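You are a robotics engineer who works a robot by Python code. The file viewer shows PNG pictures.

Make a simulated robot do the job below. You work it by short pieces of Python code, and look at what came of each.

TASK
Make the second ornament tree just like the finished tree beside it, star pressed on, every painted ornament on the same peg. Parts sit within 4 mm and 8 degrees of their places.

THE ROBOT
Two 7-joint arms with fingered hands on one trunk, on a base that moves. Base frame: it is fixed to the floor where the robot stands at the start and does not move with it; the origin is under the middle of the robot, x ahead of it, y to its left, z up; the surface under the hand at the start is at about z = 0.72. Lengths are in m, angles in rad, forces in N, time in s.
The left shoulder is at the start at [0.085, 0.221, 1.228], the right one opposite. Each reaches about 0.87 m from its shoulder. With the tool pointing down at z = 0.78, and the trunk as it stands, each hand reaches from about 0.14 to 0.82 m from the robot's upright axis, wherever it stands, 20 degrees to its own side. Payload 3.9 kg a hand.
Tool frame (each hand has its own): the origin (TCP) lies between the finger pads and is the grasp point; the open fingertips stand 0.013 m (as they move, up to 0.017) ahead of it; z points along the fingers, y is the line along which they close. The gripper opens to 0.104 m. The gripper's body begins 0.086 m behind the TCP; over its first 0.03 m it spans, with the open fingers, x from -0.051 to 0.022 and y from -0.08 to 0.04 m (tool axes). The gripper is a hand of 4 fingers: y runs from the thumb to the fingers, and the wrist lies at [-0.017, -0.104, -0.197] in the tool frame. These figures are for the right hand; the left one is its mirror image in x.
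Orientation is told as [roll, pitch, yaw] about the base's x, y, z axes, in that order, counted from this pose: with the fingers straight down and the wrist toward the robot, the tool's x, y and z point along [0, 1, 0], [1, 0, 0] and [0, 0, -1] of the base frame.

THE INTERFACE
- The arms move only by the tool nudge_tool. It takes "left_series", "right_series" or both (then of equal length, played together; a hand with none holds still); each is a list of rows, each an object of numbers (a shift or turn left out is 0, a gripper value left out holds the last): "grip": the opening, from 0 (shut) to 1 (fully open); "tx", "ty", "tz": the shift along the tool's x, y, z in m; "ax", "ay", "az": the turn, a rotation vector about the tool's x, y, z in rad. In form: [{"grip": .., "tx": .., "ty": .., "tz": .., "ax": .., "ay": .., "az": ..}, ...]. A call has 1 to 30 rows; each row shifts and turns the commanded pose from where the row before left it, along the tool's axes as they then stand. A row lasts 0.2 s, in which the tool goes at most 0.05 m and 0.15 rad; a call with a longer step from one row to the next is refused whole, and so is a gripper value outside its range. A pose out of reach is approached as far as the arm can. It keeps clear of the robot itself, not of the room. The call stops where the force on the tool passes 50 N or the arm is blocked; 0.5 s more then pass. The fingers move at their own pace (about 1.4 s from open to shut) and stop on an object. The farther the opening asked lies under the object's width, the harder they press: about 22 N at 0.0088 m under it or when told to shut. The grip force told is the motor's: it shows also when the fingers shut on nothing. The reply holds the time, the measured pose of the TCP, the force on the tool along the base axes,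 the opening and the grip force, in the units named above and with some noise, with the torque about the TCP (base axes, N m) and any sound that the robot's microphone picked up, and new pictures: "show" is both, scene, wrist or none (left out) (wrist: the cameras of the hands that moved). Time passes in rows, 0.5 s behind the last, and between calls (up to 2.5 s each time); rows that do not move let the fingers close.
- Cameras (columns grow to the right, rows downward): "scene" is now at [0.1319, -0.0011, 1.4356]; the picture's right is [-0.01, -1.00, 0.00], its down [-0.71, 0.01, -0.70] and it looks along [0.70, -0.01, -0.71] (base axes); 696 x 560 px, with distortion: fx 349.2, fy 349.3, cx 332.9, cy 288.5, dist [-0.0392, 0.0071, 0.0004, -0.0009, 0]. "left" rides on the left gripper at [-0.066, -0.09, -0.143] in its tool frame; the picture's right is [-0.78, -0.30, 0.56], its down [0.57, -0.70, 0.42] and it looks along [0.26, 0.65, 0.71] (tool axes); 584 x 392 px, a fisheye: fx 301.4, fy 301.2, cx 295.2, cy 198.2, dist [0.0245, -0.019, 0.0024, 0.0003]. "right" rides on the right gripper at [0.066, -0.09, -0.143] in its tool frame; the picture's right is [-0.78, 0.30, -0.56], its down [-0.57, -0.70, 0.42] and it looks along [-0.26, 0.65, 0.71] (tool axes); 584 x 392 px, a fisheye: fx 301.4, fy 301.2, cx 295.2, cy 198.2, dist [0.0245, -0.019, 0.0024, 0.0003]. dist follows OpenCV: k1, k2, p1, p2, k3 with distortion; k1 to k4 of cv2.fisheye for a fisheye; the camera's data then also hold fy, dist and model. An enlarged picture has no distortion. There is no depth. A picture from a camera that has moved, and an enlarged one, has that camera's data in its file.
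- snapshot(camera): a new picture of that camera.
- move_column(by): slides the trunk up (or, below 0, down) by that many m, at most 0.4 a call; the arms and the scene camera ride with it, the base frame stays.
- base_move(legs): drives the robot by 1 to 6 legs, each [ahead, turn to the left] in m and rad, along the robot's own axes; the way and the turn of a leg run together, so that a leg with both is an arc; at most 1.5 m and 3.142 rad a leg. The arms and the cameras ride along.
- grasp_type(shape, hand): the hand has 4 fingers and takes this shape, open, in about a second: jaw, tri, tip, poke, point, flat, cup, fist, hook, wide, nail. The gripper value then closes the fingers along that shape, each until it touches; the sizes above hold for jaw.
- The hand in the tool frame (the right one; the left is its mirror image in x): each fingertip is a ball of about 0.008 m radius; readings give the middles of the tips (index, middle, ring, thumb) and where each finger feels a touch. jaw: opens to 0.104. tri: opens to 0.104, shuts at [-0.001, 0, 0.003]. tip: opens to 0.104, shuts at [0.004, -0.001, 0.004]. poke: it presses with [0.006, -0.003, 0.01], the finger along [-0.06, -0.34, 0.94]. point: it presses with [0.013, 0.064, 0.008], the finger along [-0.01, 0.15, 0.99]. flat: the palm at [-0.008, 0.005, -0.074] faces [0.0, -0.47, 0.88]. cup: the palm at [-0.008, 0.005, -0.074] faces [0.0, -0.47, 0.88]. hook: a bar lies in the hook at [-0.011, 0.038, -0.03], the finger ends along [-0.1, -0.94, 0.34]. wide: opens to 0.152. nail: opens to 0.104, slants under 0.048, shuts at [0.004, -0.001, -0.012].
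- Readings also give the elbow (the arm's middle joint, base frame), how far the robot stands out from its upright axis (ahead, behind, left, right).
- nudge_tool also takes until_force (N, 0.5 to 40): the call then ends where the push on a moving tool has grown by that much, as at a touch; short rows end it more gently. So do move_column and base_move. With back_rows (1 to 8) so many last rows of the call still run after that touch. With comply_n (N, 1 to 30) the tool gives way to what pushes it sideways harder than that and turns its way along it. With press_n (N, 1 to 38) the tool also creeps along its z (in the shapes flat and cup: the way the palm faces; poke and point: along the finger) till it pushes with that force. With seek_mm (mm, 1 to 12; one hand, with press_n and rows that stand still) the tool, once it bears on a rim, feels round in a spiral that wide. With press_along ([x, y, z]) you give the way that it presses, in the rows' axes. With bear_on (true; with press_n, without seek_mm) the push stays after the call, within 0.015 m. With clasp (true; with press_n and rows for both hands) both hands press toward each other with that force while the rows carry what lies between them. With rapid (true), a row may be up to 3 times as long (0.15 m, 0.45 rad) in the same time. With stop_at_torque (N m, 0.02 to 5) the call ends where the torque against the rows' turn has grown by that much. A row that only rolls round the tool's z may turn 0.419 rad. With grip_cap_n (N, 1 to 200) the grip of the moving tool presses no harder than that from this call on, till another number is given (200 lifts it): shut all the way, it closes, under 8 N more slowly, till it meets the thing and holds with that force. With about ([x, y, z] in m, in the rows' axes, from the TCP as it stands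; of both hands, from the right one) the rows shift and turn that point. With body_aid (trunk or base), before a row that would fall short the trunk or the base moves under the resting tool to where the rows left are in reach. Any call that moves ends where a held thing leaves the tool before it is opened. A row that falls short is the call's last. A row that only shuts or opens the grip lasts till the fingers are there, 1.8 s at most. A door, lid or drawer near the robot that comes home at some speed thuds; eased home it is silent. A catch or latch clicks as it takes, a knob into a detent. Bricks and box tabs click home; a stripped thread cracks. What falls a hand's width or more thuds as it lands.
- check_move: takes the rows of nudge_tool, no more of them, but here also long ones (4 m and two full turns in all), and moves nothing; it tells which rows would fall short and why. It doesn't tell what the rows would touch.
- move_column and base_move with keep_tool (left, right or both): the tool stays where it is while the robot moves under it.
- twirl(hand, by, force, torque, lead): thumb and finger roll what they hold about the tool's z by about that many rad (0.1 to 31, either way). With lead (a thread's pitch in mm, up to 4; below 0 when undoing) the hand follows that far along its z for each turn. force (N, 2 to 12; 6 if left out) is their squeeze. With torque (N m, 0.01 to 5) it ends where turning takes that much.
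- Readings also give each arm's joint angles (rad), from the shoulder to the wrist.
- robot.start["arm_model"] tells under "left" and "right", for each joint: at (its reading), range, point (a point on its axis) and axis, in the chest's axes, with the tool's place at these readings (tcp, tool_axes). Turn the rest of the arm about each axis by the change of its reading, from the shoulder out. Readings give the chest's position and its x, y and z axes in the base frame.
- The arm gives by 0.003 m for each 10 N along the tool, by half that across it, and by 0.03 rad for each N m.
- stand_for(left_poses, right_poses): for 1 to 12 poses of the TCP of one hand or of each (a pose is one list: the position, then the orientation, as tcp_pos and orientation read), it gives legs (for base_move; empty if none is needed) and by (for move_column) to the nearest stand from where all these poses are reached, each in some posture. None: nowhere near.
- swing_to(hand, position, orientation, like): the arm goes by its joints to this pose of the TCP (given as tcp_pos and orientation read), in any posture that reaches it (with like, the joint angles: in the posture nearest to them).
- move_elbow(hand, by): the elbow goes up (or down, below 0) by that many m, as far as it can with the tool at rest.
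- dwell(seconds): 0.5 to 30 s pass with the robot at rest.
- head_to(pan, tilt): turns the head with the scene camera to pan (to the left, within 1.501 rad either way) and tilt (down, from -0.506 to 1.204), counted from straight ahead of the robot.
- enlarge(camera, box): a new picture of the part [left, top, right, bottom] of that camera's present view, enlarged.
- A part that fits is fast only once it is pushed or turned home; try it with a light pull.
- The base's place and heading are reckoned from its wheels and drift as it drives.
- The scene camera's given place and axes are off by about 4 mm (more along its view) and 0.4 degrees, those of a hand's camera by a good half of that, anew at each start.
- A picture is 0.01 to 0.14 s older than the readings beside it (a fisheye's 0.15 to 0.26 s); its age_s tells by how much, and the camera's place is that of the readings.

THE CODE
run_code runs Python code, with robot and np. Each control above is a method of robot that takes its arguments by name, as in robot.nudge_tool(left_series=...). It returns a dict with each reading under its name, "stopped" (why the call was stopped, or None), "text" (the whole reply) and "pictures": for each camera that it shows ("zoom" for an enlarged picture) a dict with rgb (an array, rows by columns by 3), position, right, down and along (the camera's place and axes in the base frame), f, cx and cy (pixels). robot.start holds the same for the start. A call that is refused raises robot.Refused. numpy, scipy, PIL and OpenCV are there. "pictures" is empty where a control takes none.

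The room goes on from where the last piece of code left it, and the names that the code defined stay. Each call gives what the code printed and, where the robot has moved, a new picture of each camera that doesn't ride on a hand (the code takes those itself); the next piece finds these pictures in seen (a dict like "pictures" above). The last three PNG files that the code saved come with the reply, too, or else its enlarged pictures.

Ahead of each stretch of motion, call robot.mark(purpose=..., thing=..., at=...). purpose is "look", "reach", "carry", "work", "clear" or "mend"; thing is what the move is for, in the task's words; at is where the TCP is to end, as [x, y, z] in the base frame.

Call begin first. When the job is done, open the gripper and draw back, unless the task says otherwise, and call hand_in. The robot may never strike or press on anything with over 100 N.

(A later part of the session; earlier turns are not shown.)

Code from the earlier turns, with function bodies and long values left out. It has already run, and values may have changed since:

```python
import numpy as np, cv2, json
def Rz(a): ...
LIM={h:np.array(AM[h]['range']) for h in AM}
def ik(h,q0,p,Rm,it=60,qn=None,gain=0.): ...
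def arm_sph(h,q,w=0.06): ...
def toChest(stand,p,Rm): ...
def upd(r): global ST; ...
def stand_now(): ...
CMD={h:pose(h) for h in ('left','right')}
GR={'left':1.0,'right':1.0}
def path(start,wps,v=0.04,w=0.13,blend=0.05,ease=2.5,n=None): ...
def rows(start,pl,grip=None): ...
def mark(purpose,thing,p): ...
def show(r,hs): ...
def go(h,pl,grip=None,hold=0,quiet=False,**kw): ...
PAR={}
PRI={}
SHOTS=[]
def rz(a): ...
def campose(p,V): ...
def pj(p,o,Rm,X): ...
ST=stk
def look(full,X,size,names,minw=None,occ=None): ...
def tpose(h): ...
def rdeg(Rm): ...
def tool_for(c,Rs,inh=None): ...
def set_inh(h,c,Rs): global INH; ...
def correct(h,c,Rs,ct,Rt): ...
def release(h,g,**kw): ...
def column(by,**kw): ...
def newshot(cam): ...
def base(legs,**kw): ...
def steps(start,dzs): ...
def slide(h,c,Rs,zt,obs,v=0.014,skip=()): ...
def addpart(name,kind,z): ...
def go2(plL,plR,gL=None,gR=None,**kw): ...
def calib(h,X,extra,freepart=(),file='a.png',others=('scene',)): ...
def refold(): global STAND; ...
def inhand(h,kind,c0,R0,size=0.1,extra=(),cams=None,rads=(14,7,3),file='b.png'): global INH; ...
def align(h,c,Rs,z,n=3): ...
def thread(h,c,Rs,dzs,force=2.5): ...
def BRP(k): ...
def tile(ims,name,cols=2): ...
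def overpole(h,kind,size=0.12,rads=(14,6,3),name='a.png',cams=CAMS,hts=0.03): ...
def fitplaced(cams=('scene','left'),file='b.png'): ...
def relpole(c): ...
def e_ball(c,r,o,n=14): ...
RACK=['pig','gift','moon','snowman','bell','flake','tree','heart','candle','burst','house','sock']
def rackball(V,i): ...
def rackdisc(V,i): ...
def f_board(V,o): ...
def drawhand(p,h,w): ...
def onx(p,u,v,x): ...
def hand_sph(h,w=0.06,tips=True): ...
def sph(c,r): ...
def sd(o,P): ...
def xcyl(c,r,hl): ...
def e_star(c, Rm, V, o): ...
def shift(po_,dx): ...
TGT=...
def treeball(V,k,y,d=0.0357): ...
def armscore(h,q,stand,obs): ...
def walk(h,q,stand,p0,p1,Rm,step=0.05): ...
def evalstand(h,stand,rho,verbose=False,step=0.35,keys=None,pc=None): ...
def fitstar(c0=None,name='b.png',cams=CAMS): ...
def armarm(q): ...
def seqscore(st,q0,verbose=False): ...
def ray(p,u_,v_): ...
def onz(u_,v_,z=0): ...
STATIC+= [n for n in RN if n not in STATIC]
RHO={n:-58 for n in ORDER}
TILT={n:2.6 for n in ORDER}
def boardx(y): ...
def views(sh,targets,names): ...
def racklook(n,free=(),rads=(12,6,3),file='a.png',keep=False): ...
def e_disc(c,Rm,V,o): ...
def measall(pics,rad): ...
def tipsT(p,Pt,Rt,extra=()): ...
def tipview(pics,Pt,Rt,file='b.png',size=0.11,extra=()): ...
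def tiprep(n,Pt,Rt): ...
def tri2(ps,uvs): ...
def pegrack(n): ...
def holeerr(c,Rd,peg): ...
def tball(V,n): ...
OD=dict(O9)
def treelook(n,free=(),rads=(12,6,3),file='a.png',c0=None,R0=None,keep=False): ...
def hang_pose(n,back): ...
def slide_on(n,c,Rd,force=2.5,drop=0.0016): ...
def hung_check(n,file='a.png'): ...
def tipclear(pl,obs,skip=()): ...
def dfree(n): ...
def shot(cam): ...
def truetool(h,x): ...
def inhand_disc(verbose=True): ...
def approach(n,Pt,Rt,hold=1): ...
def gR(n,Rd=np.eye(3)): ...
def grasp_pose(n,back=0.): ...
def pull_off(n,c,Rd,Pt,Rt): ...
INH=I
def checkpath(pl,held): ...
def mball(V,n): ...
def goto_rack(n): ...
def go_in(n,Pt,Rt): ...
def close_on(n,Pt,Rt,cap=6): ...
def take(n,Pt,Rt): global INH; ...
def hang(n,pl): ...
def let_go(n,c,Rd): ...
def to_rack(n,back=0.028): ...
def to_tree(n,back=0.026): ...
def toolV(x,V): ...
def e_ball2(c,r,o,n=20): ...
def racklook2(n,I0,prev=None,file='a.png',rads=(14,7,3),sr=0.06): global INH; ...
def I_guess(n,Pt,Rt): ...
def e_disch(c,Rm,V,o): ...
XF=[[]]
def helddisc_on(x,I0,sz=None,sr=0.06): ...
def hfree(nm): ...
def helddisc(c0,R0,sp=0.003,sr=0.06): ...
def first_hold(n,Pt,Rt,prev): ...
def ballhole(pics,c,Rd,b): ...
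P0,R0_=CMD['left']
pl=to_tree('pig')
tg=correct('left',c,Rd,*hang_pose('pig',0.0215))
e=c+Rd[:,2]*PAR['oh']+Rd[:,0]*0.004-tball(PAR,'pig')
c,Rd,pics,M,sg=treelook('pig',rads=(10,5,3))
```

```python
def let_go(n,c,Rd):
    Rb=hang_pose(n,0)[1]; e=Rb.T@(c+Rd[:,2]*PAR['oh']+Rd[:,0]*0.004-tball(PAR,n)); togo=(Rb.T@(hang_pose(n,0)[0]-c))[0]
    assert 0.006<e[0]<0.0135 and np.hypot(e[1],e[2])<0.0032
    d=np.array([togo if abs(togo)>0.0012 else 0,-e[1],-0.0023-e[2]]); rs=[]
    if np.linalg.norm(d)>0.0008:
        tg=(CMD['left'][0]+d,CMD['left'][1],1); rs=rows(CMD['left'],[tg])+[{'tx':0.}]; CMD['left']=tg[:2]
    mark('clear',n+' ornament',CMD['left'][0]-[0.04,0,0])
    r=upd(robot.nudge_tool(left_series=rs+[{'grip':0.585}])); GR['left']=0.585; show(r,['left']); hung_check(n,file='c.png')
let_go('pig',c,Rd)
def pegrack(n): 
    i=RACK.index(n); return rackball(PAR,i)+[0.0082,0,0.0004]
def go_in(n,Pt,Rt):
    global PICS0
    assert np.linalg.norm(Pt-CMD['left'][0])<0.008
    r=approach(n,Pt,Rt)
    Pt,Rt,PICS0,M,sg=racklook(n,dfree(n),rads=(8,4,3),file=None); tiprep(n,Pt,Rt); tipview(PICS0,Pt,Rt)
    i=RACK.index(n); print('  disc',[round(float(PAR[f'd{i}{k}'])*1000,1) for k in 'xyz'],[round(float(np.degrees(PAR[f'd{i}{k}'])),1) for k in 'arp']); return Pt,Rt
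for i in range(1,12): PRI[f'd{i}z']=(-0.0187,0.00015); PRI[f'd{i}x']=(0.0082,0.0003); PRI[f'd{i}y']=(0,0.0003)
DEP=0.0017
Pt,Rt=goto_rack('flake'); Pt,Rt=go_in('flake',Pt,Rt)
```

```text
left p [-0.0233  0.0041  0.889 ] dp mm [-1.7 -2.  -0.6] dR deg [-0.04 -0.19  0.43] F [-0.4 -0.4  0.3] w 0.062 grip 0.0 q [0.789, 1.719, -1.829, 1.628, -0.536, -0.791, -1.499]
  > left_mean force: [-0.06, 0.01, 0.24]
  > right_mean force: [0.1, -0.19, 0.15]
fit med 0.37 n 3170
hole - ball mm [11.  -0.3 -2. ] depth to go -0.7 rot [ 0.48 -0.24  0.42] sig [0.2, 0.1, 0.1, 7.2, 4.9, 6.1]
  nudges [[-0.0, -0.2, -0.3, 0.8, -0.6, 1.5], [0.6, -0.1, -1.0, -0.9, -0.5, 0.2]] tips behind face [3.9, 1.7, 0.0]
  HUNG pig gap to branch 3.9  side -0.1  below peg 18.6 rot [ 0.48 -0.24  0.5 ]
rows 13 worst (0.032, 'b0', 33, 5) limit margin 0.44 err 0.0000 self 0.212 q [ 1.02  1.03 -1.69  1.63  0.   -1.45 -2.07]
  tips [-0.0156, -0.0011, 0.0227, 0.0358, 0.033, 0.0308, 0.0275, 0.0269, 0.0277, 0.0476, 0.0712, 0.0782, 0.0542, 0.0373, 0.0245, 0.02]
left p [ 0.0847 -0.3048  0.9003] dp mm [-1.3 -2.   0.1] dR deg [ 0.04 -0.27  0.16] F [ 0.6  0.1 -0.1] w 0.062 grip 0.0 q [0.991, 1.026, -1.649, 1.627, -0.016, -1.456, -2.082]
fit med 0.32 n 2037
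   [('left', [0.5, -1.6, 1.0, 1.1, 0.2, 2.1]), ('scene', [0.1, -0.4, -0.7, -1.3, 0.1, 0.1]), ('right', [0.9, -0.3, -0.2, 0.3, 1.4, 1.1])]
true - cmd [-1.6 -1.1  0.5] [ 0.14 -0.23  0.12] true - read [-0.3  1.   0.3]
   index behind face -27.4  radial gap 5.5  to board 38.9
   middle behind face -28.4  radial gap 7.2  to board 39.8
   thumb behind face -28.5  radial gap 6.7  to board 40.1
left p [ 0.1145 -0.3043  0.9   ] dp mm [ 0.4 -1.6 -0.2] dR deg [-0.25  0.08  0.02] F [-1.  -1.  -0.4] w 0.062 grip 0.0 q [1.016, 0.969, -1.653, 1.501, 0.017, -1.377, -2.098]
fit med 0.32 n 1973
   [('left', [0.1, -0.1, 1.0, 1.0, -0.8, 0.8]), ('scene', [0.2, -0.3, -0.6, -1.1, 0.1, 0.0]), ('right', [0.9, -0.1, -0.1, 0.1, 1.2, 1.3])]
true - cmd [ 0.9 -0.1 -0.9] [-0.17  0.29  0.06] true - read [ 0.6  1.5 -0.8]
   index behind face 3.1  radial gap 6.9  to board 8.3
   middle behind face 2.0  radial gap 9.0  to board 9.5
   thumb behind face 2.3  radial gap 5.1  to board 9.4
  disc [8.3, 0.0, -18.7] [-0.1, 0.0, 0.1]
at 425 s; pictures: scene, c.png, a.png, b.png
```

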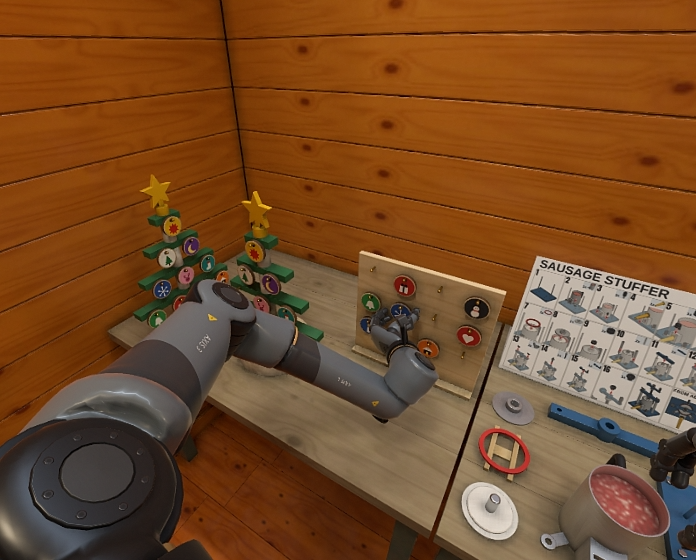

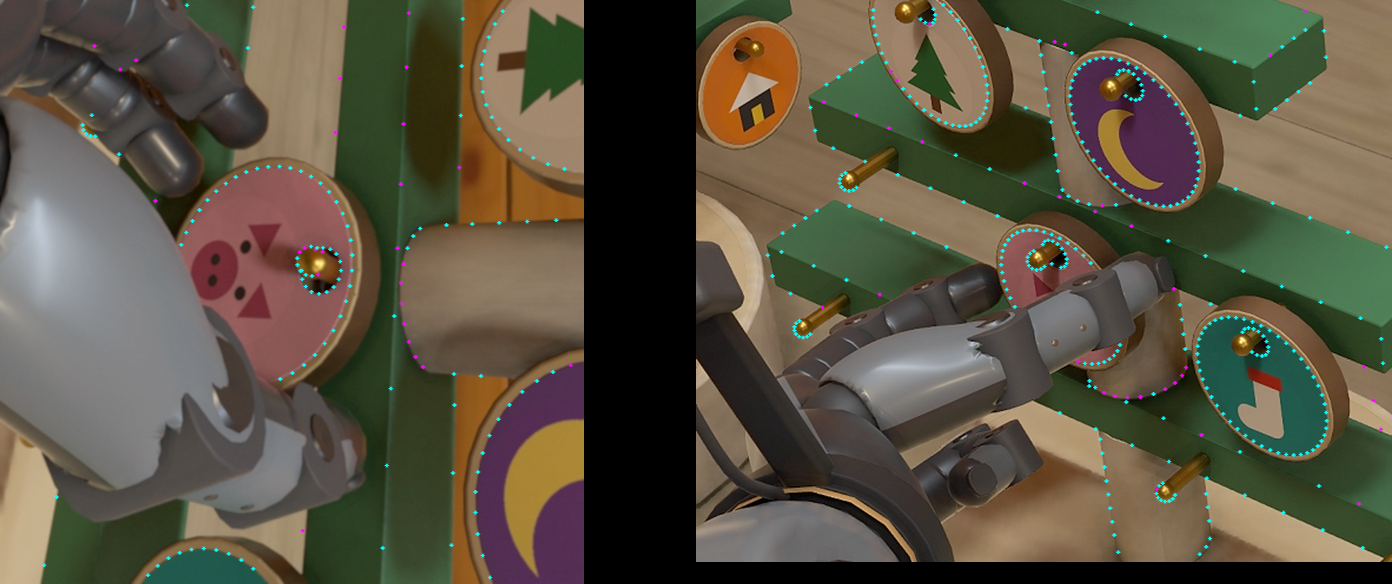

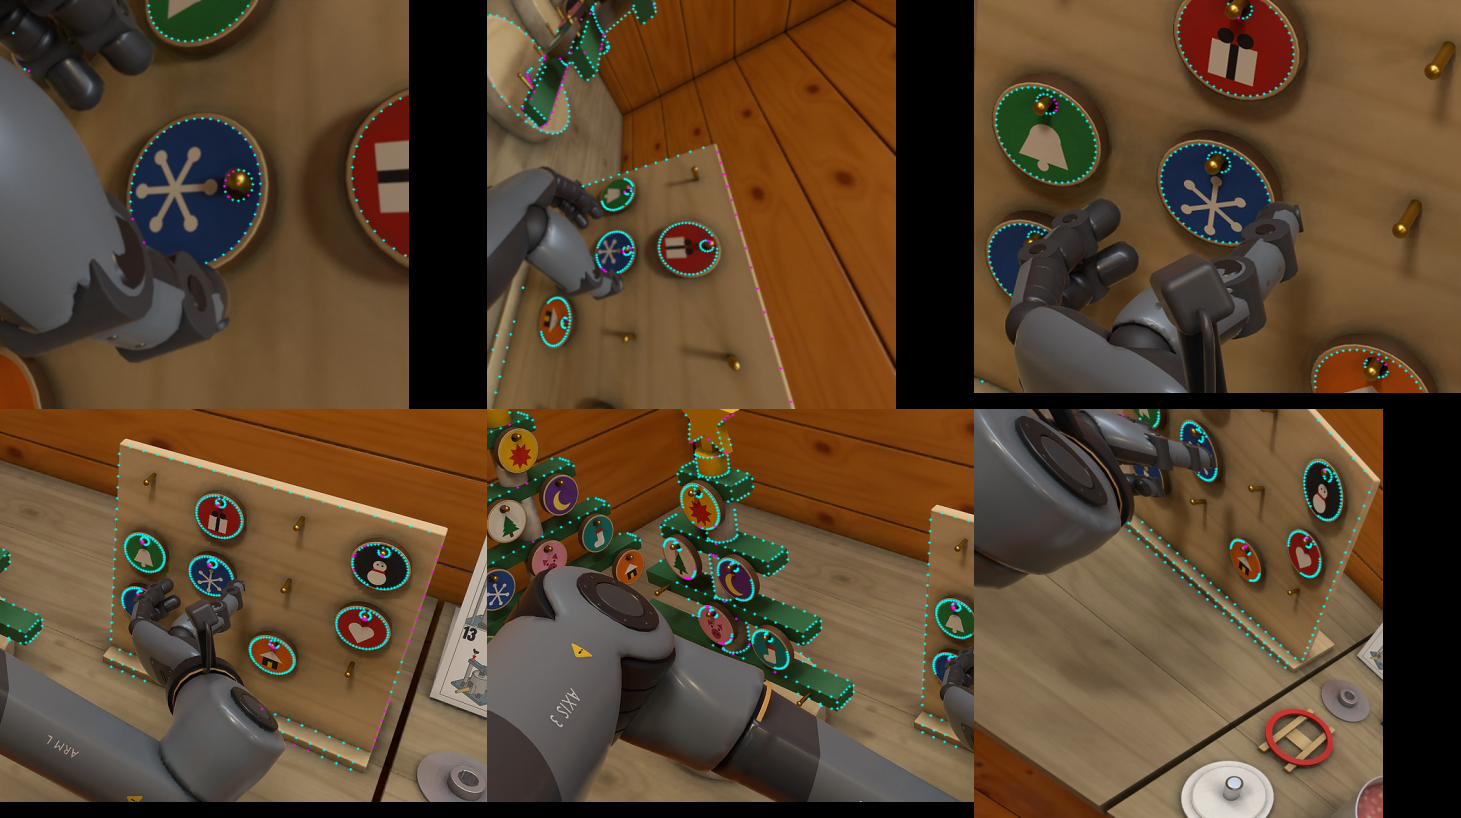

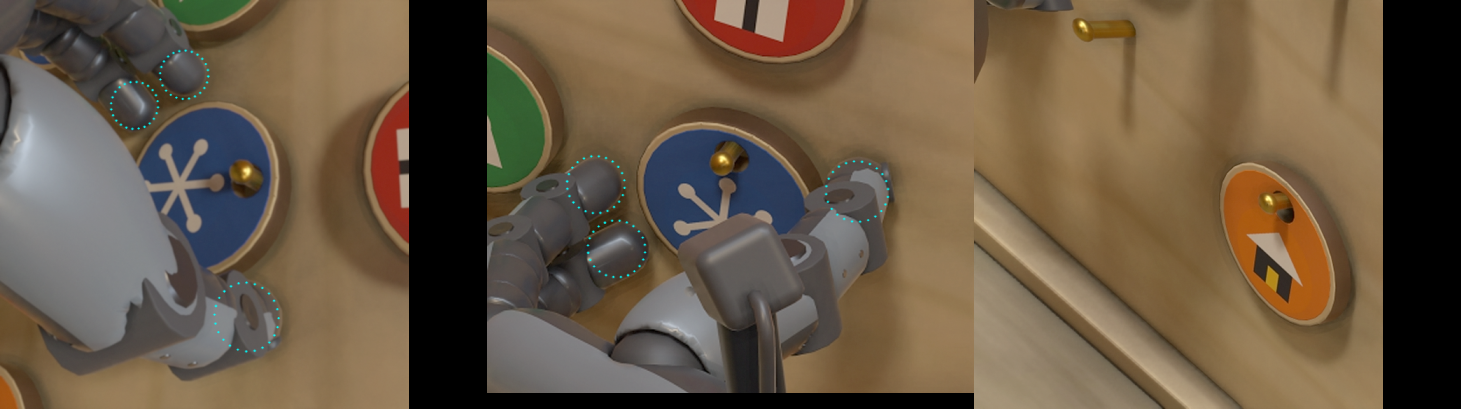

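```python
import inspect
n='flake'; CMD['left']=(Pt,Rt)
gp=grasp_pose(n); print('grasp - true',np.round((gp[0]-Pt)*1000,1), rdeg(gp[1]@Rt.T)); tiprep(n,Pt,Rt)
def close_here(n,Pt,Rt):
    CMD['left']=(Pt,Rt)
    release('left',0.0,grip_cap_n=6)
    if ST['left_finger_force']<3: show(upd(robot.dwell(seconds=0.5)),['left'])
    i=RACK.index(n); STATIC.remove(f'd{i}'); OD.pop(f'd{i}')
    return first_hold(n,Pt,Rt,PICS0)
d=(gp[0]-Pt)*1000
if d[0]<=0.5 and np.hypot(d[1],d[2])<=1.6:
    c,Rd,Pt,Rt,pics=close_here(n,Pt,Rt)
```

```text
grasp - true [-0.9  0.1  0.9] [ 0.17 -0.29 -0.06]
   index behind face 3.1  radial gap 6.9  to board 8.3
   middle behind face 2.0  radial gap 9.0  to board 9.5
   thumb behind face 2.3  radial gap 5.1  to board 9.4
left p [ 0.1145 -0.3037  0.9001] dp mm [-0.5 -0.9  0.9] dR deg [-0.09 -0.22 -0.04] F [ 0.5 -0.6 -0.1] w 0.0454 grip 5.9 q [1.016, 0.97, -1.653, 1.501, 0.016, -1.377, -2.098]
  > left_mean force: [-0.32, 0.05, 0.08]
  > left_touch: [[-0.0079, 0.0229, 0.003], [0.0088, 0.0211, 0.0046], -, [-0.0008, -0.027, 0.003]]
  > right_mean force: [-0.14, 0.0, 0.07]
fit med 0.33 n 2006
disc moved mm [ 0.1 -0.5 -0.2] rot [-1.46  0.78  0.69] in hand [ 0.4 -1.3  0.5] pts [('left', 34), ('scene', 39)]
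true - cmd [0.4 0.3 0.8] [ 0.02 -0.05 -0.02] tips behind face [4.3, 3.8, 2.5]
rph 23.80 hole err [ 4.4 -0.1 -2.8]
at 427 s; pictures: scene, a.png
```

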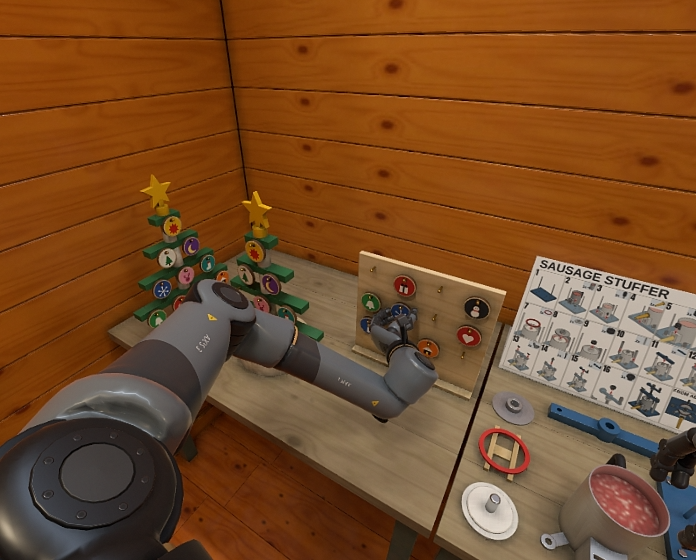

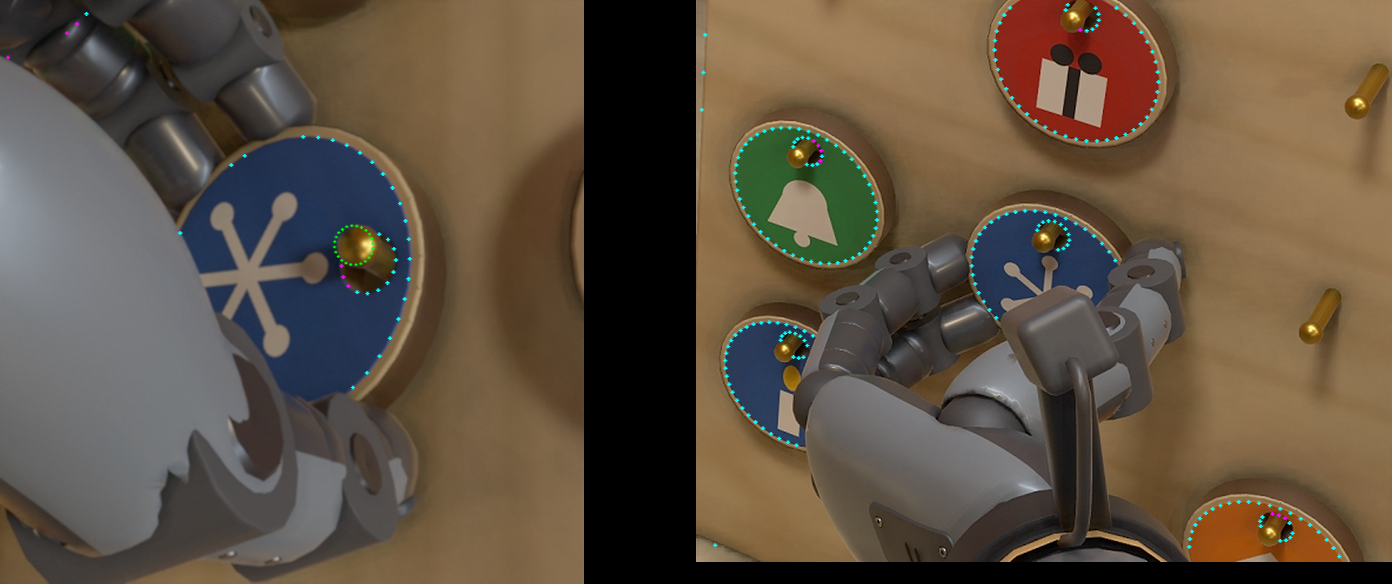

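```python
c_=c+[0,0,0.0002]
r=pull_off(n,c_,Rd,Pt,Rt); print(r.get('stopped'))
if not r.get('stopped'):
    pl=to_tree(n); print(checkpath(pl,True))
```

```text
left p [ 0.0914 -0.3024  0.9018] dp mm [-1.5  0.1 -0.9] dR deg [-0.11 -0.07 -0.07] F [-0.1 -0.2 -1. ] w 0.0453 grip 5.7 q [0.997, 1.018, -1.653, 1.602, -0.003, -1.431, -2.087]
  > left_touch: [[-0.0077, 0.0228, 0.0032], [0.0088, 0.0229, 0.0048], -, [-0.0008, -0.0274, 0.0026]]
None
rows 18 worst (0.018, 'b0', 36, 17) limit margin 0.43 err 0.0000 self 0.212 q [ 0.68  1.7  -1.82  1.42 -0.69 -0.79 -1.3 ]
  tips [0.0228, 0.0346, 0.0556, 0.0778, 0.0893, 0.07, 0.0486, 0.0372, 0.03, 0.0316, 0.033, 0.0343, 0.0357, 0.0371, 0.0346, 0.0205, 0.0078, 0.0035]
  disc [0.028, 0.0389, 0.0603, 0.0832, 0.1023, 0.0824, 0.061, 0.0466, 0.0359, 0.0354, 0.0366, 0.038, 0.0393, 0.0406, 0.038, 0.0232, 0.0104, 0.0062]
   every row is in reach
True
at 429 s; pictures: scene
```

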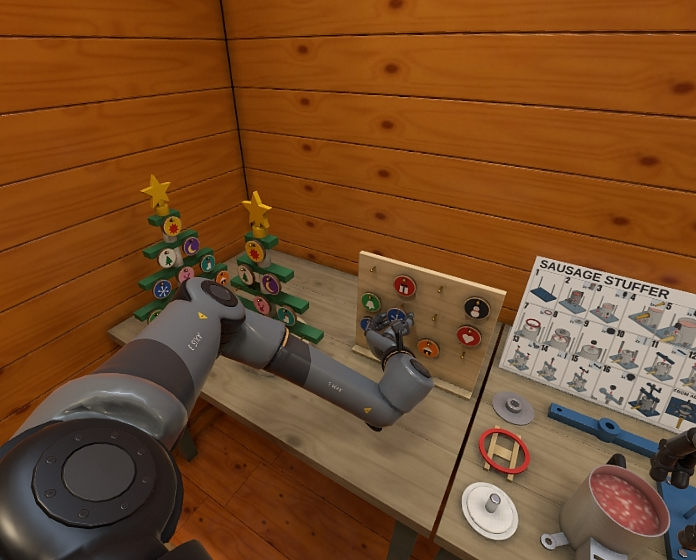

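```python
I,tb=inhand_disc(); print(np.round(INH[0]*1000,1), rdeg(I[1]@INH[1].T))
assert np.linalg.norm(I[0]-INH[0])<0.004
r,c,Rd=hang(n,pl); print(r.get('stopped'))
```

```text
in hand mm [-0.  -2.2 -1. ] tips behind face [5.3, 4.8, 4.5]
[ 0.4 -1.3  0.5] [ 0.92 -0.15 -0.9 ]
left p [-0.047   0.0815  0.8905] dp mm [-0.2 -1.8 -1.3] dR deg [-0.03 -0.31  0.11] F [-1.2 -0.1  0.4] w 0.0453 grip 5.7 q [0.689, 1.703, -1.833, 1.424, -0.688, -0.796, -1.302]
  > left_touch: [[-0.0076, 0.0229, 0.0042], [0.009, 0.0211, 0.0034], -, [-0.0011, -0.0268, 0.0037]]
fit med 0.38 n 2991
hole - ball mm [-16.4   0.5  -1.7] depth to go 26.6 rot [-0.76 -0.59 -0.6 ] sig [0.2, 0.2, 0.1, 7.6, 6.1, 6.4]
  nudges [[-0.3, 0.6, 0.5, 0.2, -0.6, 1.5], [0.6, -0.1, -1.2, -0.9, -0.6, 0.2]] tips behind face [4.2, 3.7, 3.1]
left p [-0.0215  0.0824  0.8902] dp mm [-1.3 -0.3 -1.8] dR deg [-0.15 -0.45 -0.04] F [0.1 0.1 0.7] w 0.0453 grip 5.9 q [0.714, 1.651, -1.81, 1.363, -0.63, -0.759, -1.367]
  > left_touch: [[-0.008, 0.0225, 0.0045], [0.0089, 0.0216, 0.004], -, [-0.001, -0.0268, 0.0023]]
fit med 0.36 n 2945
hole - ball mm [10.1 -0.2 -0.6] depth to go 0.2 rot [-0.66 -0.12 -0.34] sig [0.2, 0.2, 0.1, 7.8, 6.4, 6.6]
  nudges [[0.8, -1.1, 0.9, 1.3, -0.3, -0.1], [0.7, -0.4, -1.0, -1.3, -0.7, 0.3]] tips behind face [4.8, 4.4, 4.0]
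None
at 435 s; pictures: scene, b.png, a.png
```

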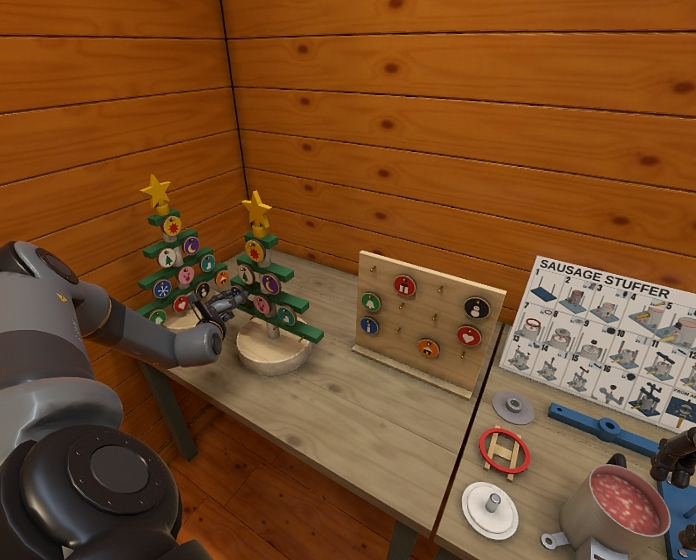

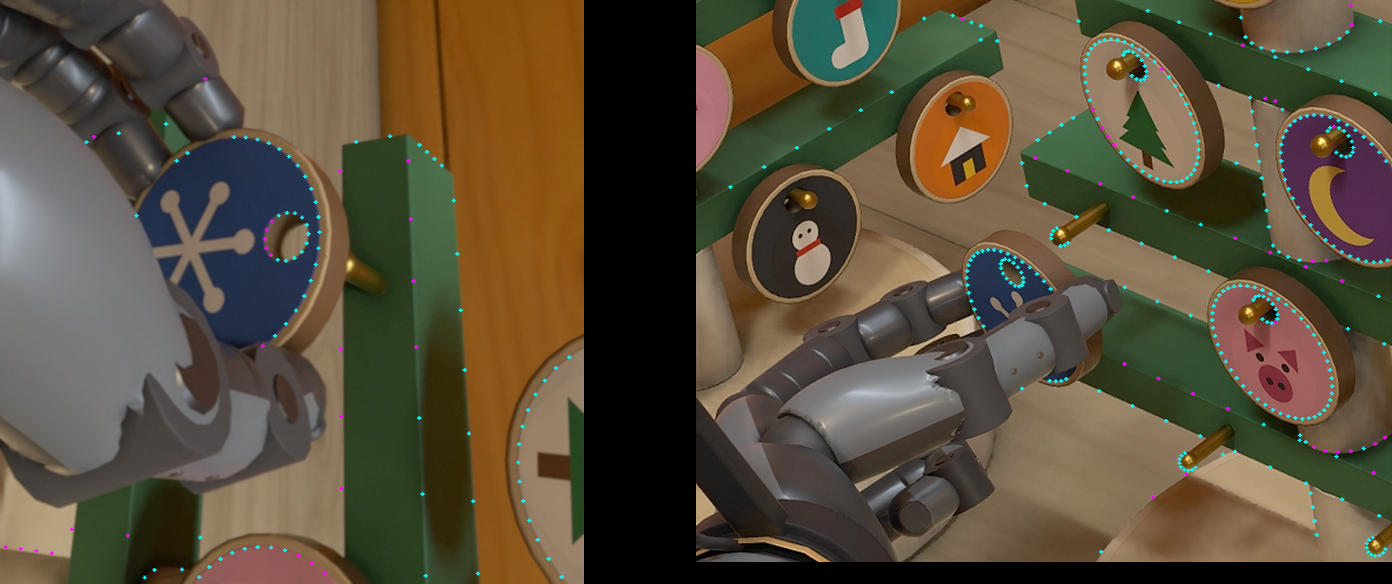

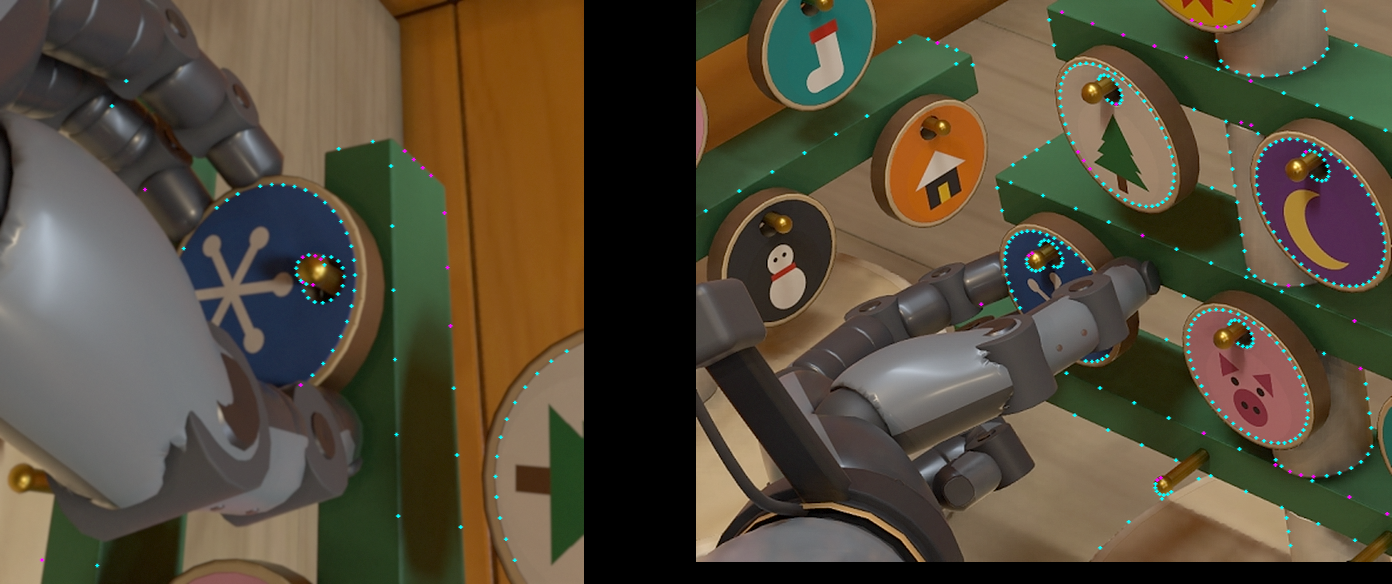

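```python
let_go(n,c,Rd)
```

```text
left p [-0.0209  0.0815  0.8884] dp mm [-0.6 -1.4 -1.9] dR deg [-0.15 -0.45 -0.04] F [-0.  -0.6  0.8] w 0.0599 grip 0.1 q [0.71, 1.644, -1.812, 1.356, -0.63, -0.761, -1.363]
  > left_mean force: [0.08, 0.21, 0.16]
  > right_mean force: [0.18, -0.16, 0.01]
fit med 0.36 n 2972
hole - ball mm [10.2  0.  -2.3] depth to go 0.1 rot [-0.33 -0.23 -0.17] sig [0.2, 0.1, 0.1, 8.0, 6.1, 6.6]
  nudges [[0.7, -0.1, 1.3, 0.8, -0.9, -0.3], [1.0, -0.4, -1.0, -1.3, -1.0, 0.4]] tips behind face [3.2, 4.0, 4.0]
  HUNG flake gap to branch 4.7  side -0.1  below peg 18.9 rot [-0.33 -0.23 -0.21]
at 437 s; pictures: scene, c.png
```

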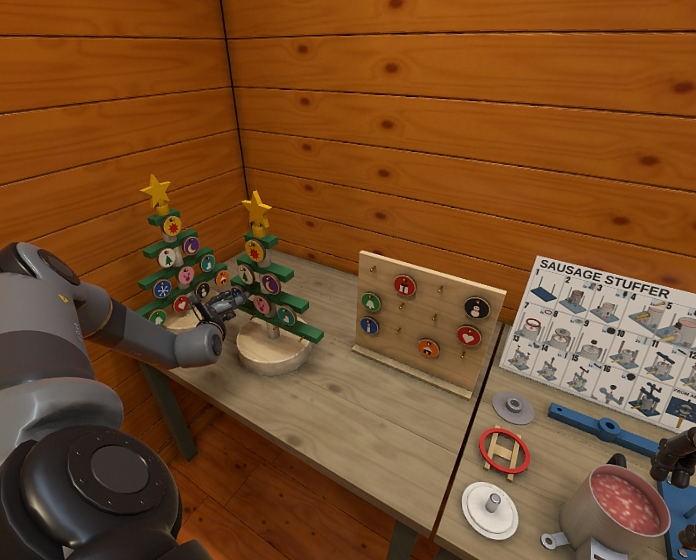

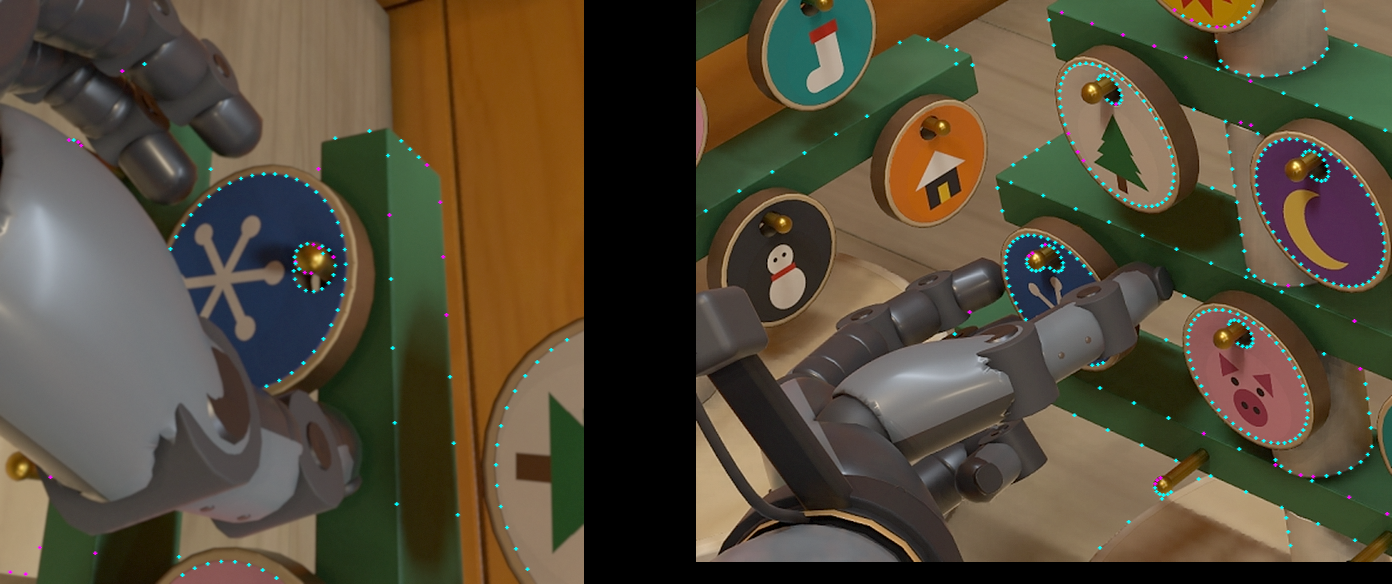

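```python
print(TGT)
for n_ in ('house','snowman','heart','bell'):
    print(n_, np.round(rackdisc(PAR,RACK.index(n_))[0],4), np.round(hang_pose(n_,0)[0],4))
print({k:OD[k] for k in ('table','base','rackfoot','knob','plate','ring','mbase','pole','s0','b0','rack')})
print(ST['left_fingertips'])
```

```text
{'burst': (3, 0), 'tree': (2, 0.039), 'moon': (2, -0.039), 'flake': (1, 0.078), 'pig': (1, 0), 'sock': (1, -0.078), 'bell': (0, 0.117), 'heart': (0, 0.039), 'snowman': (0, -0.039), 'house': (0, -0.117)}
house [ 0.1155 -0.3815  0.8252] [-0.0213 -0.1139  0.8181]
snowman [ 0.1155 -0.4594  0.9757] [-0.0207 -0.0359  0.8181]
heart [ 0.1156 -0.4593  0.9004] [-0.0201  0.0421  0.8181]
bell [ 0.116  -0.2253  0.9004] [-0.0195  0.1201  0.8181]
{'table': ('b', array([ 0.1272, -0.5084,  0.6679]), array([0.3301, 0.9913, 0.0511]), np.float64(0.0)), 'base': ('c', array([0.0066, 0.0026, 0.7441]), array([0.1002, 0.0251]), 0), 'rackfoot': ('b', array([ 0.166 , -0.3417,  0.726 ]), array([0.0595, 0.16  , 0.006 ]), np.float64(0.0)), 'knob': ('c', array([-0.1217, -0.5944,  0.7478]), array([0.012 , 0.0278]), 0), 'plate': ('c', array([-0.1217, -0.5944,  0.73  ]), array([0.056, 0.01 ]), 0), 'ring': ('c', array([ 0.0049, -0.5956,  0.731 ]), array([0.06 , 0.011]), 0), 'mbase': ('c', array([-0.0271,  0.3005,  0.7441]), array([0.1002, 0.0251]), 0), 'pole': ('b', array([0.0066, 0.0026, 0.9251]), array([0.0061, 0.0061, 0.1574]), np.float64(0.0)), 's0': ('c', array([0.0066, 0.0026, 0.7976]), array([0.0153, 0.0284]), 0), 'b0': ('b', array([-0.0046,  0.0026,  0.8347]), array([0.0271, 0.1528, 0.0087]), np.float64(0.0)), 'rack': ('b', array([ 0.1333, -0.3417,  0.869 ]), array([0.006, 0.16 , 0.15 ]), np.float64(0.0))}
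[[-0.0099, 0.0368, 0.0031], [0.0106, 0.038, 0.0041], [0.03, -0.0069, -0.0561], [-0.0001, -0.0403, 0.0036]]
at 437 s; pictures: none, as the robot has not moved
```

```python
print(np.round(hand_sph('left',0.062),3))
def clear_all(h,q,stand,obs,w,skip=(),top=4):
    S=arm_sph(h,q,w); Rs=Rz(stand[2]); P=S[:,:3]@Rs.T+np.array([stand[0],stand[1],stand[3]]); out=[]
    for k,o in obs.items():
        if k in skip: continue
        d=(sd(o,P)-S[:,3]); i=int(d.argmin()); out.append((round(float(d[i])*1000),k,i))
    return sorted(out)[:top]
def evalpose(n,rho,tilt):
    r0,t0=RHO[n],TILT[n]; RHO[n],TILT[n]=rho,tilt
    try:
        g=grasp_pose(n); c,Rd=rackdisc(PAR,RACK.index(n)); I=(g[1].T@(np.array([boardx(c[1])-0.0116,c[1],c[2]])-g[0]),g[1].T@rz(PAR['ka'])); t=tool_for(*hang_pose(n,0),inh=I)
    finally: RHO[n],TILT[n]=r0,t0
    st=stand_now(); q=np.array(ST['left_joint angles']); lo,hi=LIM['left'].T; i=RACK.index(n)
    S0=CMD['left']
    for p,Rm,_ in path(S0,[(g[0]-[0.12,0,0],g[1]),g],v=0.05): q,e=ik('left',q,*toChest(st,p,Rm),30)
    a=clear_all('left',q,st,OD,0.062,skip=(f'd{i}',f'k{i}','rack')); qa=q.copy()
    for p,Rm,_ in path(g,[(t[0]-[0.12,0,0],t[1]),t],v=0.05): q,e2=ik('left',q,*toChest(st,p,Rm),30)
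    b=clear_all('left',q,st,OD,0.062,skip=('b0',))
    print(n,rho,tilt,'rack',a[:3],'m%.2f e%.3f'%(min((qa-lo).min(),(hi-qa).min()),e),'| tree',b[:3],'m%.2f e%.3f'%(min((q-lo).min(),(hi-q).min()),e2),np.round(q,2))
for n_ in ('house','snowman','heart','bell'):
    for rho,tilt in ((-62,0.6),(-75,0.6),(-86,0.6),(-92,0.6),(-92,3),(-92,5),(-100,3),(-110,3)):
        evalpose(n_,rho,tilt)
```

```text
[[ 0.017 -0.071 -0.153  0.036]
 [ 0.014 -0.045 -0.125  0.036]
 [ 0.013 -0.015 -0.1    0.034]
 [-0.07  -0.098 -0.152  0.026]
 [-0.035 -0.085 -0.15   0.012]
 [-0.012  0.033 -0.079  0.012]
 [-0.012  0.047 -0.036  0.01 ]
 [-0.011  0.045 -0.012  0.009]
 [ 0.012  0.033 -0.079  0.012]
 [ 0.012  0.056 -0.036  0.01 ]
 [ 0.011  0.049 -0.012  0.009]
 [ 0.037  0.033 -0.079  0.012]
 [ 0.037  0.049 -0.036  0.01 ]
 [ 0.033  0.046 -0.012  0.009]
 [-0.    -0.035 -0.075  0.018]
 [-0.    -0.046 -0.05   0.014]
 [-0.    -0.046 -0.019  0.011]]
house -62 0.6 rack [(33, 'rackfoot', 36), (34, 'd7', 39), (41, 'table', 35)] m0.61 e0.000 | tree [(-9, 'base', 36), (34, 'table', 35), (50, 'o_sock', 30)] m0.75 e0.000 [ 0.73  1.37 -1.82  1.65 -0.36 -1.22 -1.68]
house -75 0.6 rack [(38, 'table', 20), (39, 'd7', 39), (40, 'rackfoot', 36)] m0.54 e0.000 | tree [(-7, 'base', 35), (40, 'o_sock', 30), (41, 'table', 35)] m0.64 e0.000 [ 0.74  1.3  -1.86  1.57 -0.37 -1.37 -1.81]
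house -86 0.6 rack [(19, 'table', 20), (46, 'd7', 39), (48, 'rackfoot', 36)] m0.49 e0.000 | tree [(-1, 'base', 35), (31, 'o_sock', 30), (47, 'table', 20)] m0.53 e0.000 [ 0.74  1.24 -1.9   1.5  -0.39 -1.48 -1.92]
house -92 0.6 rack [(9, 'table', 20), (49, 'plate', 21), (50, 'd7', 39)] m0.47 e0.000 | tree [(4, 'base', 35), (26, 'o_sock', 30), (39, 'table', 21)] m0.48 e0.000 [ 0.74  1.2  -1.92  1.45 -0.4  -1.53 -1.98]
house -92 3 rack [(17, 'table', 20), (49, 'd7', 39), (53, 'plate', 21)] m0.47 e0.000 | tree [(6, 'base', 35), (26, 'o_sock', 30), (46, 'table', 20)] m0.50 e0.000 [ 0.75  1.23 -1.92  1.49 -0.39 -1.5  -2.01]
house -92 5 rack [(23, 'table', 20), (49, 'd7', 39), (54, 'rackfoot', 36)] m0.48 e0.000 | tree [(7, 'base', 35), (25, 'o_sock', 30), (51, 'table', 20)] m0.52 e0.000 [ 0.76  1.25 -1.92  1.51 -0.37 -1.48 -2.05]
house -100 3 rack [(4, 'table', 20), (48, 'plate', 22), (55, 'd7', 39)] m0.45 e0.000 | tree [(13, 'base', 35), (20, 'o_sock', 30), (34, 'table', 21)] m0.44 e0.000 [ 0.75  1.18 -1.95  1.42 -0.4  -1.57 -2.09]
house -110 3 rack [(-11, 'table', 20), (42, 'plate', 22), (58, 'ring', 22)] m0.43 e0.000 | tree [(13, 'o_sock', 30), (20, 'table', 21), (23, 'base', 35)] m0.36 e0.000 [ 0.75  1.13 -1.98  1.34 -0.43 -1.65 -2.19]
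snowman -62 0.6 rack [(7, 'd7', 36), (13, 'k7', 36), (78, 'd1', 30)] m0.36 e0.000 | tree [(-16, 'base', 35), (17, 's0', 33), (20, 'o_sock', 39)] m0.72 e0.000 [ 0.72  1.44 -1.85  1.51 -0.44 -1.05 -1.54]
snowman -75 0.6 rack [(16, 'd7', 36), (26, 'k7', 36), (64, 'pot', 20)] m0.30 e0.000 | tree [(-9, 'base', 35), (17, 's0', 36), (26, 'pole', 30)] m0.66 e0.000 [ 0.73  1.37 -1.91  1.44 -0.43 -1.2  -1.68]
snowman -86 0.6 rack [(26, 'd7', 36), (36, 'k7', 36), (57, 'pot', 21)] m0.26 e0.000 | tree [(-1, 'base', 35), (17, 's0', 30), (23, 's1', 30)] m0.69 e0.000 [ 0.68  1.31 -1.87  1.36 -0.46 -1.31 -1.81]
snowman -92 0.6 rack [(31, 'd7', 36), (41, 'k7', 36), (53, 'pot', 21)] m0.25 e0.000 | tree [(4, 'base', 34), (18, 's0', 30), (20, 's1', 30)] m0.66 e0.000 [ 0.61  1.28 -1.79  1.3  -0.51 -1.35 -1.89]
snowman -92 3 rack [(32, 'd7', 36), (41, 'k7', 36), (56, 'pot', 21)] m0.25 e0.000 | tree [(6, 'base', 35), (17, 's0', 30), (19, 's1', 30)] m0.68 e0.000 [ 0.65  1.3  -1.83  1.34 -0.48 -1.33 -1.92]
snowman -92 5 rack [(33, 'd7', 36), (42, 'k7', 36), (60, 'pot', 20)] m0.25 e0.000 | tree [(7, 'base', 35), (17, 's0', 30), (19, 's1', 30)] m0.69 e0.000 [ 0.68  1.32 -1.87  1.37 -0.46 -1.32 -1.94]
snowman -100 3 rack [(39, 'd7', 36), (48, 'k7', 36), (52, 'pot', 21)] m0.18 e0.000 | tree [(12, 'base', 34), (17, 's1', 30), (19, 's0', 30)] m0.63 e0.000 [ 0.55  1.26 -1.71  1.26 -0.56 -1.38 -2.04]
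snowman -110 3 rack [(41, 'd7', 39), (47, 'k7', 39), (50, 'pot', 22)] m0.06 e0.000 | tree [(15, 'o_pig', 30), (16, 's1', 30), (19, 'base', 34)] m0.56 e0.000 [ 0.53  1.2  -1.71  1.16 -0.61 -1.45 -2.13]
heart -62 0.6 rack [(26, 'd10', 36), (34, 'k10', 33), (36, 'd3', 39)] m0.45 e0.000 | tree [(-16, 'base', 35), (21, 'o_pig', 39), (21, 's1', 39)] m0.71 e0.000 [ 0.67  1.46 -1.85  1.29 -0.56 -0.87 -1.35]
heart -75 0.6 rack [(21, 'd10', 36), (32, 'k10', 36), (33, 'pot', 22)] m0.38 e0.000 | tree [(-8, 'base', 35), (22, 's0', 39), (24, 's1', 39)] m0.64 e0.000 [ 0.69  1.38 -1.92  1.22 -0.51 -1.03 -1.51]
heart -86 0.6 rack [(20, 'd10', 36), (28, 'k10', 36), (29, 'pot', 22)] m0.34 e0.000 | tree [(2, 'base', 35), (21, 's0', 39), (28, 's1', 39)] m0.59 e0.000 [ 0.69  1.31 -1.98  1.15 -0.49 -1.16 -1.62]
heart -92 0.6 rack [(22, 'd10', 36), (27, 'k10', 36), (30, 'pot', 22)] m0.32 e0.000 | tree [(8, 'base', 35), (21, 's0', 39), (27, 'o_flake', 30)] m0.60 e0.000 [ 0.67  1.28 -1.96  1.09 -0.49 -1.21 -1.69]
heart -92 3 rack [(23, 'd10', 36), (28, 'k10', 36), (30, 'pot', 22)] m0.32 e0.000 | tree [(9, 'base', 36), (21, 's0', 39), (26, 'o_flake', 30)] m0.58 e0.000 [ 0.69  1.3  -1.98  1.13 -0.48 -1.19 -1.72]
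heart -92 5 rack [(24, 'd10', 36), (28, 'k10', 36), (30, 'pot', 22)] m0.32 e0.000 | tree [(9, 'base', 36), (21, 's0', 39), (26, 'o_flake', 30)] m0.57 e0.000 [ 0.71  1.33 -1.99  1.17 -0.48 -1.16 -1.75]
heart -100 3 rack [(26, 'd10', 36), (30, 'k10', 36), (32, 'pot', 22)] m0.31 e0.000 | tree [(16, 'base', 36), (20, 'o_flake', 30), (21, 's0', 39)] m0.63 e0.000 [ 0.64  1.26 -1.94  1.06 -0.51 -1.25 -1.81]
heart -110 3 rack [(30, 'd3', 30), (33, 'd10', 36), (36, 'k10', 36)] m0.23 e0.000 | tree [(14, 'base', 25), (14, 'o_flake', 30), (21, 's0', 39)] m0.70 e0.000 [ 0.56  1.19 -1.85  0.94 -0.57 -1.31 -1.93]
bell -62 0.6 rack [(7, 'd8', 36), (13, 'k8', 36), (34, 'd1', 39)] m0.77 e0.000 | tree [(20, 'o_flake', 39), (31, 'mbase', 32), (34, 'table', 35)] m0.72 e0.000 [ 0.62  1.41 -1.85  0.97 -0.75 -0.69 -1.07]
bell -75 0.6 rack [(17, 'd8', 36), (26, 'k8', 36), (39, 'd1', 39)] m0.67 e0.000 | tree [(28, 'o_flake', 39), (30, 'mbase', 32), (41, 'base', 25)] m0.66 e0.000 [ 0.61  1.33 -1.91  0.91 -0.64 -0.85 -1.28]
bell -86 0.6 rack [(26, 'd8', 36), (36, 'k8', 36), (38, 'b0', 34)] m0.59 e0.000 | tree [(28, 'mbase', 35), (36, 'o_flake', 39), (39, 'base', 38)] m0.61 e0.000 [ 0.6   1.25 -1.96  0.81 -0.58 -0.96 -1.41]
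bell -92 0.6 rack [(32, 'd8', 36), (36, 'b0', 34), (41, 'k8', 36)] m0.56 e0.000 | tree [(26, 'mbase', 35), (34, 'base', 38), (40, 'o_flake', 39)] m0.59 e0.000 [ 0.59  1.2  -1.98  0.74 -0.55 -1.02 -1.47]
bell -92 3 rack [(32, 'd8', 36), (37, 'b0', 34), (41, 'k8', 36)] m0.57 e0.000 | tree [(27, 'mbase', 35), (36, 'base', 38), (39, 'o_flake', 39)] m0.59 e0.000 [ 0.6   1.24 -1.98  0.8  -0.56 -0.99 -1.51]
bell -92 5 rack [(33, 'd8', 36), (39, 'b0', 34), (42, 'k8', 36)] m0.58 e0.000 | tree [(28, 'mbase', 35), (38, 'base', 39), (39, 'o_flake', 39)] m0.59 e0.000 [ 0.61  1.27 -1.97  0.84 -0.56 -0.97 -1.55]
bell -100 3 rack [(37, 'b0', 34), (40, 'd8', 36), (48, 'k8', 36)] m0.53 e0.000 | tree [(28, 'mbase', 35), (30, 'base', 38), (38, 'table', 22)] m0.56 e0.000 [ 0.58  1.17 -2.    0.7  -0.52 -1.06 -1.59]
bell -110 3 rack [(39, 'b0', 34), (41, 'd8', 39), (47, 'k8', 39)] m0.49 e0.000 | tree [(21, 'table', 22), (23, 'base', 38), (32, 'mbase', 35)] m0.48 e0.000 [ 0.53  1.06 -2.04  0.52 -0.48 -1.12 -1.67]
at 437 s; pictures: none, as the robot has not moved
```

```python
def armview(cams=('scene','right'),size=0.42,file='a.png',center=None,extra=None):
    q=np.array(ST['left_joint angles']); S=arm_sph('left',q,ST['left_width']); st=stand_now(); P=S[:,:3]@Rz(st[2]).T+np.array([st[0],st[1],st[3]])
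    ims=[]
    for cam in cams:
        x=shot(cam); X=(P[20]+P[25])/2 if center is None else center
        p=look(x,X,size,[],occ={}); o,Rc=campose(p,PAR); im=(255*(p['rgb']/255.)**0.7).astype(np.uint8).copy()
        for i in list(range(14,40)):
            uv=pj(p,o,Rc,e_ball(P[i],S[i,3],o,40)[0])
            for u in uv: cv2.circle(im,(int(u[0]*4),int(u[1]*4)),2,(0,255,255) if i<23 else ((255,0,255) if i in (34,35,36) else (0,255,0)),-1,cv2.LINE_AA,2)
        ims.append(im)
    tile(ims,file,2); return P,S
P_,S_=armview(size=0.36); print(np.round(P_[17:26],3))
```

```text
[[-0.282  0.022  0.961]
 [-0.268  0.027  0.936]
 [-0.254  0.033  0.911]
 [-0.254  0.033  0.911]
 [-0.236  0.008  0.916]
 [-0.218 -0.016  0.921]
 [-0.174  0.013  0.906]
 [-0.146  0.037  0.897]
 [-0.121  0.064  0.884]]
at 437 s; pictures: a.png
```

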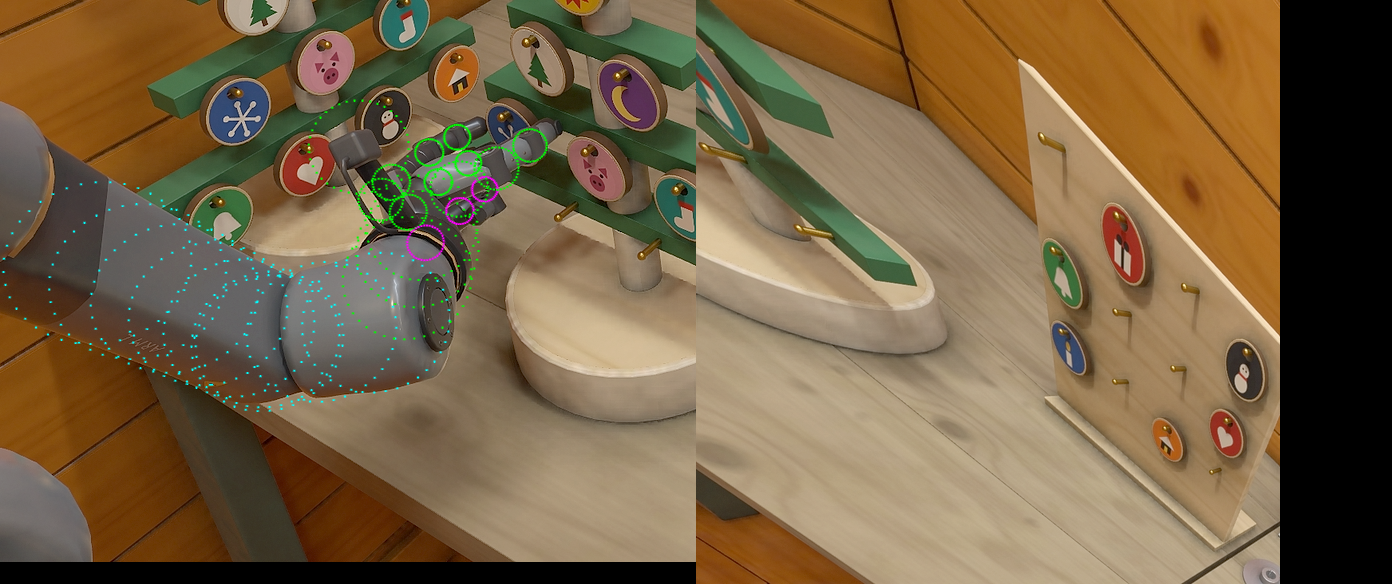

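```python
print([(SHOTS[p['shot']]['cam'],round(p['f'])) for p in pics])
sel=[p for p in pics if SHOTS[p['shot']]['cam']=='right'][-2:]+[p for p in pics if SHOTS[p['shot']]['cam']=='scene'][-2:]
tile([(255*(p['rgb']/255.)**0.7).astype(np.uint8) for p in sel],'a.png',2)
```

```text
[('left', 1087), ('left', 424), ('left', 136), ('scene', 2792), ('scene', 1101), ('scene', 1093), ('right', 431)]
at 437 s; pictures: a.png
```

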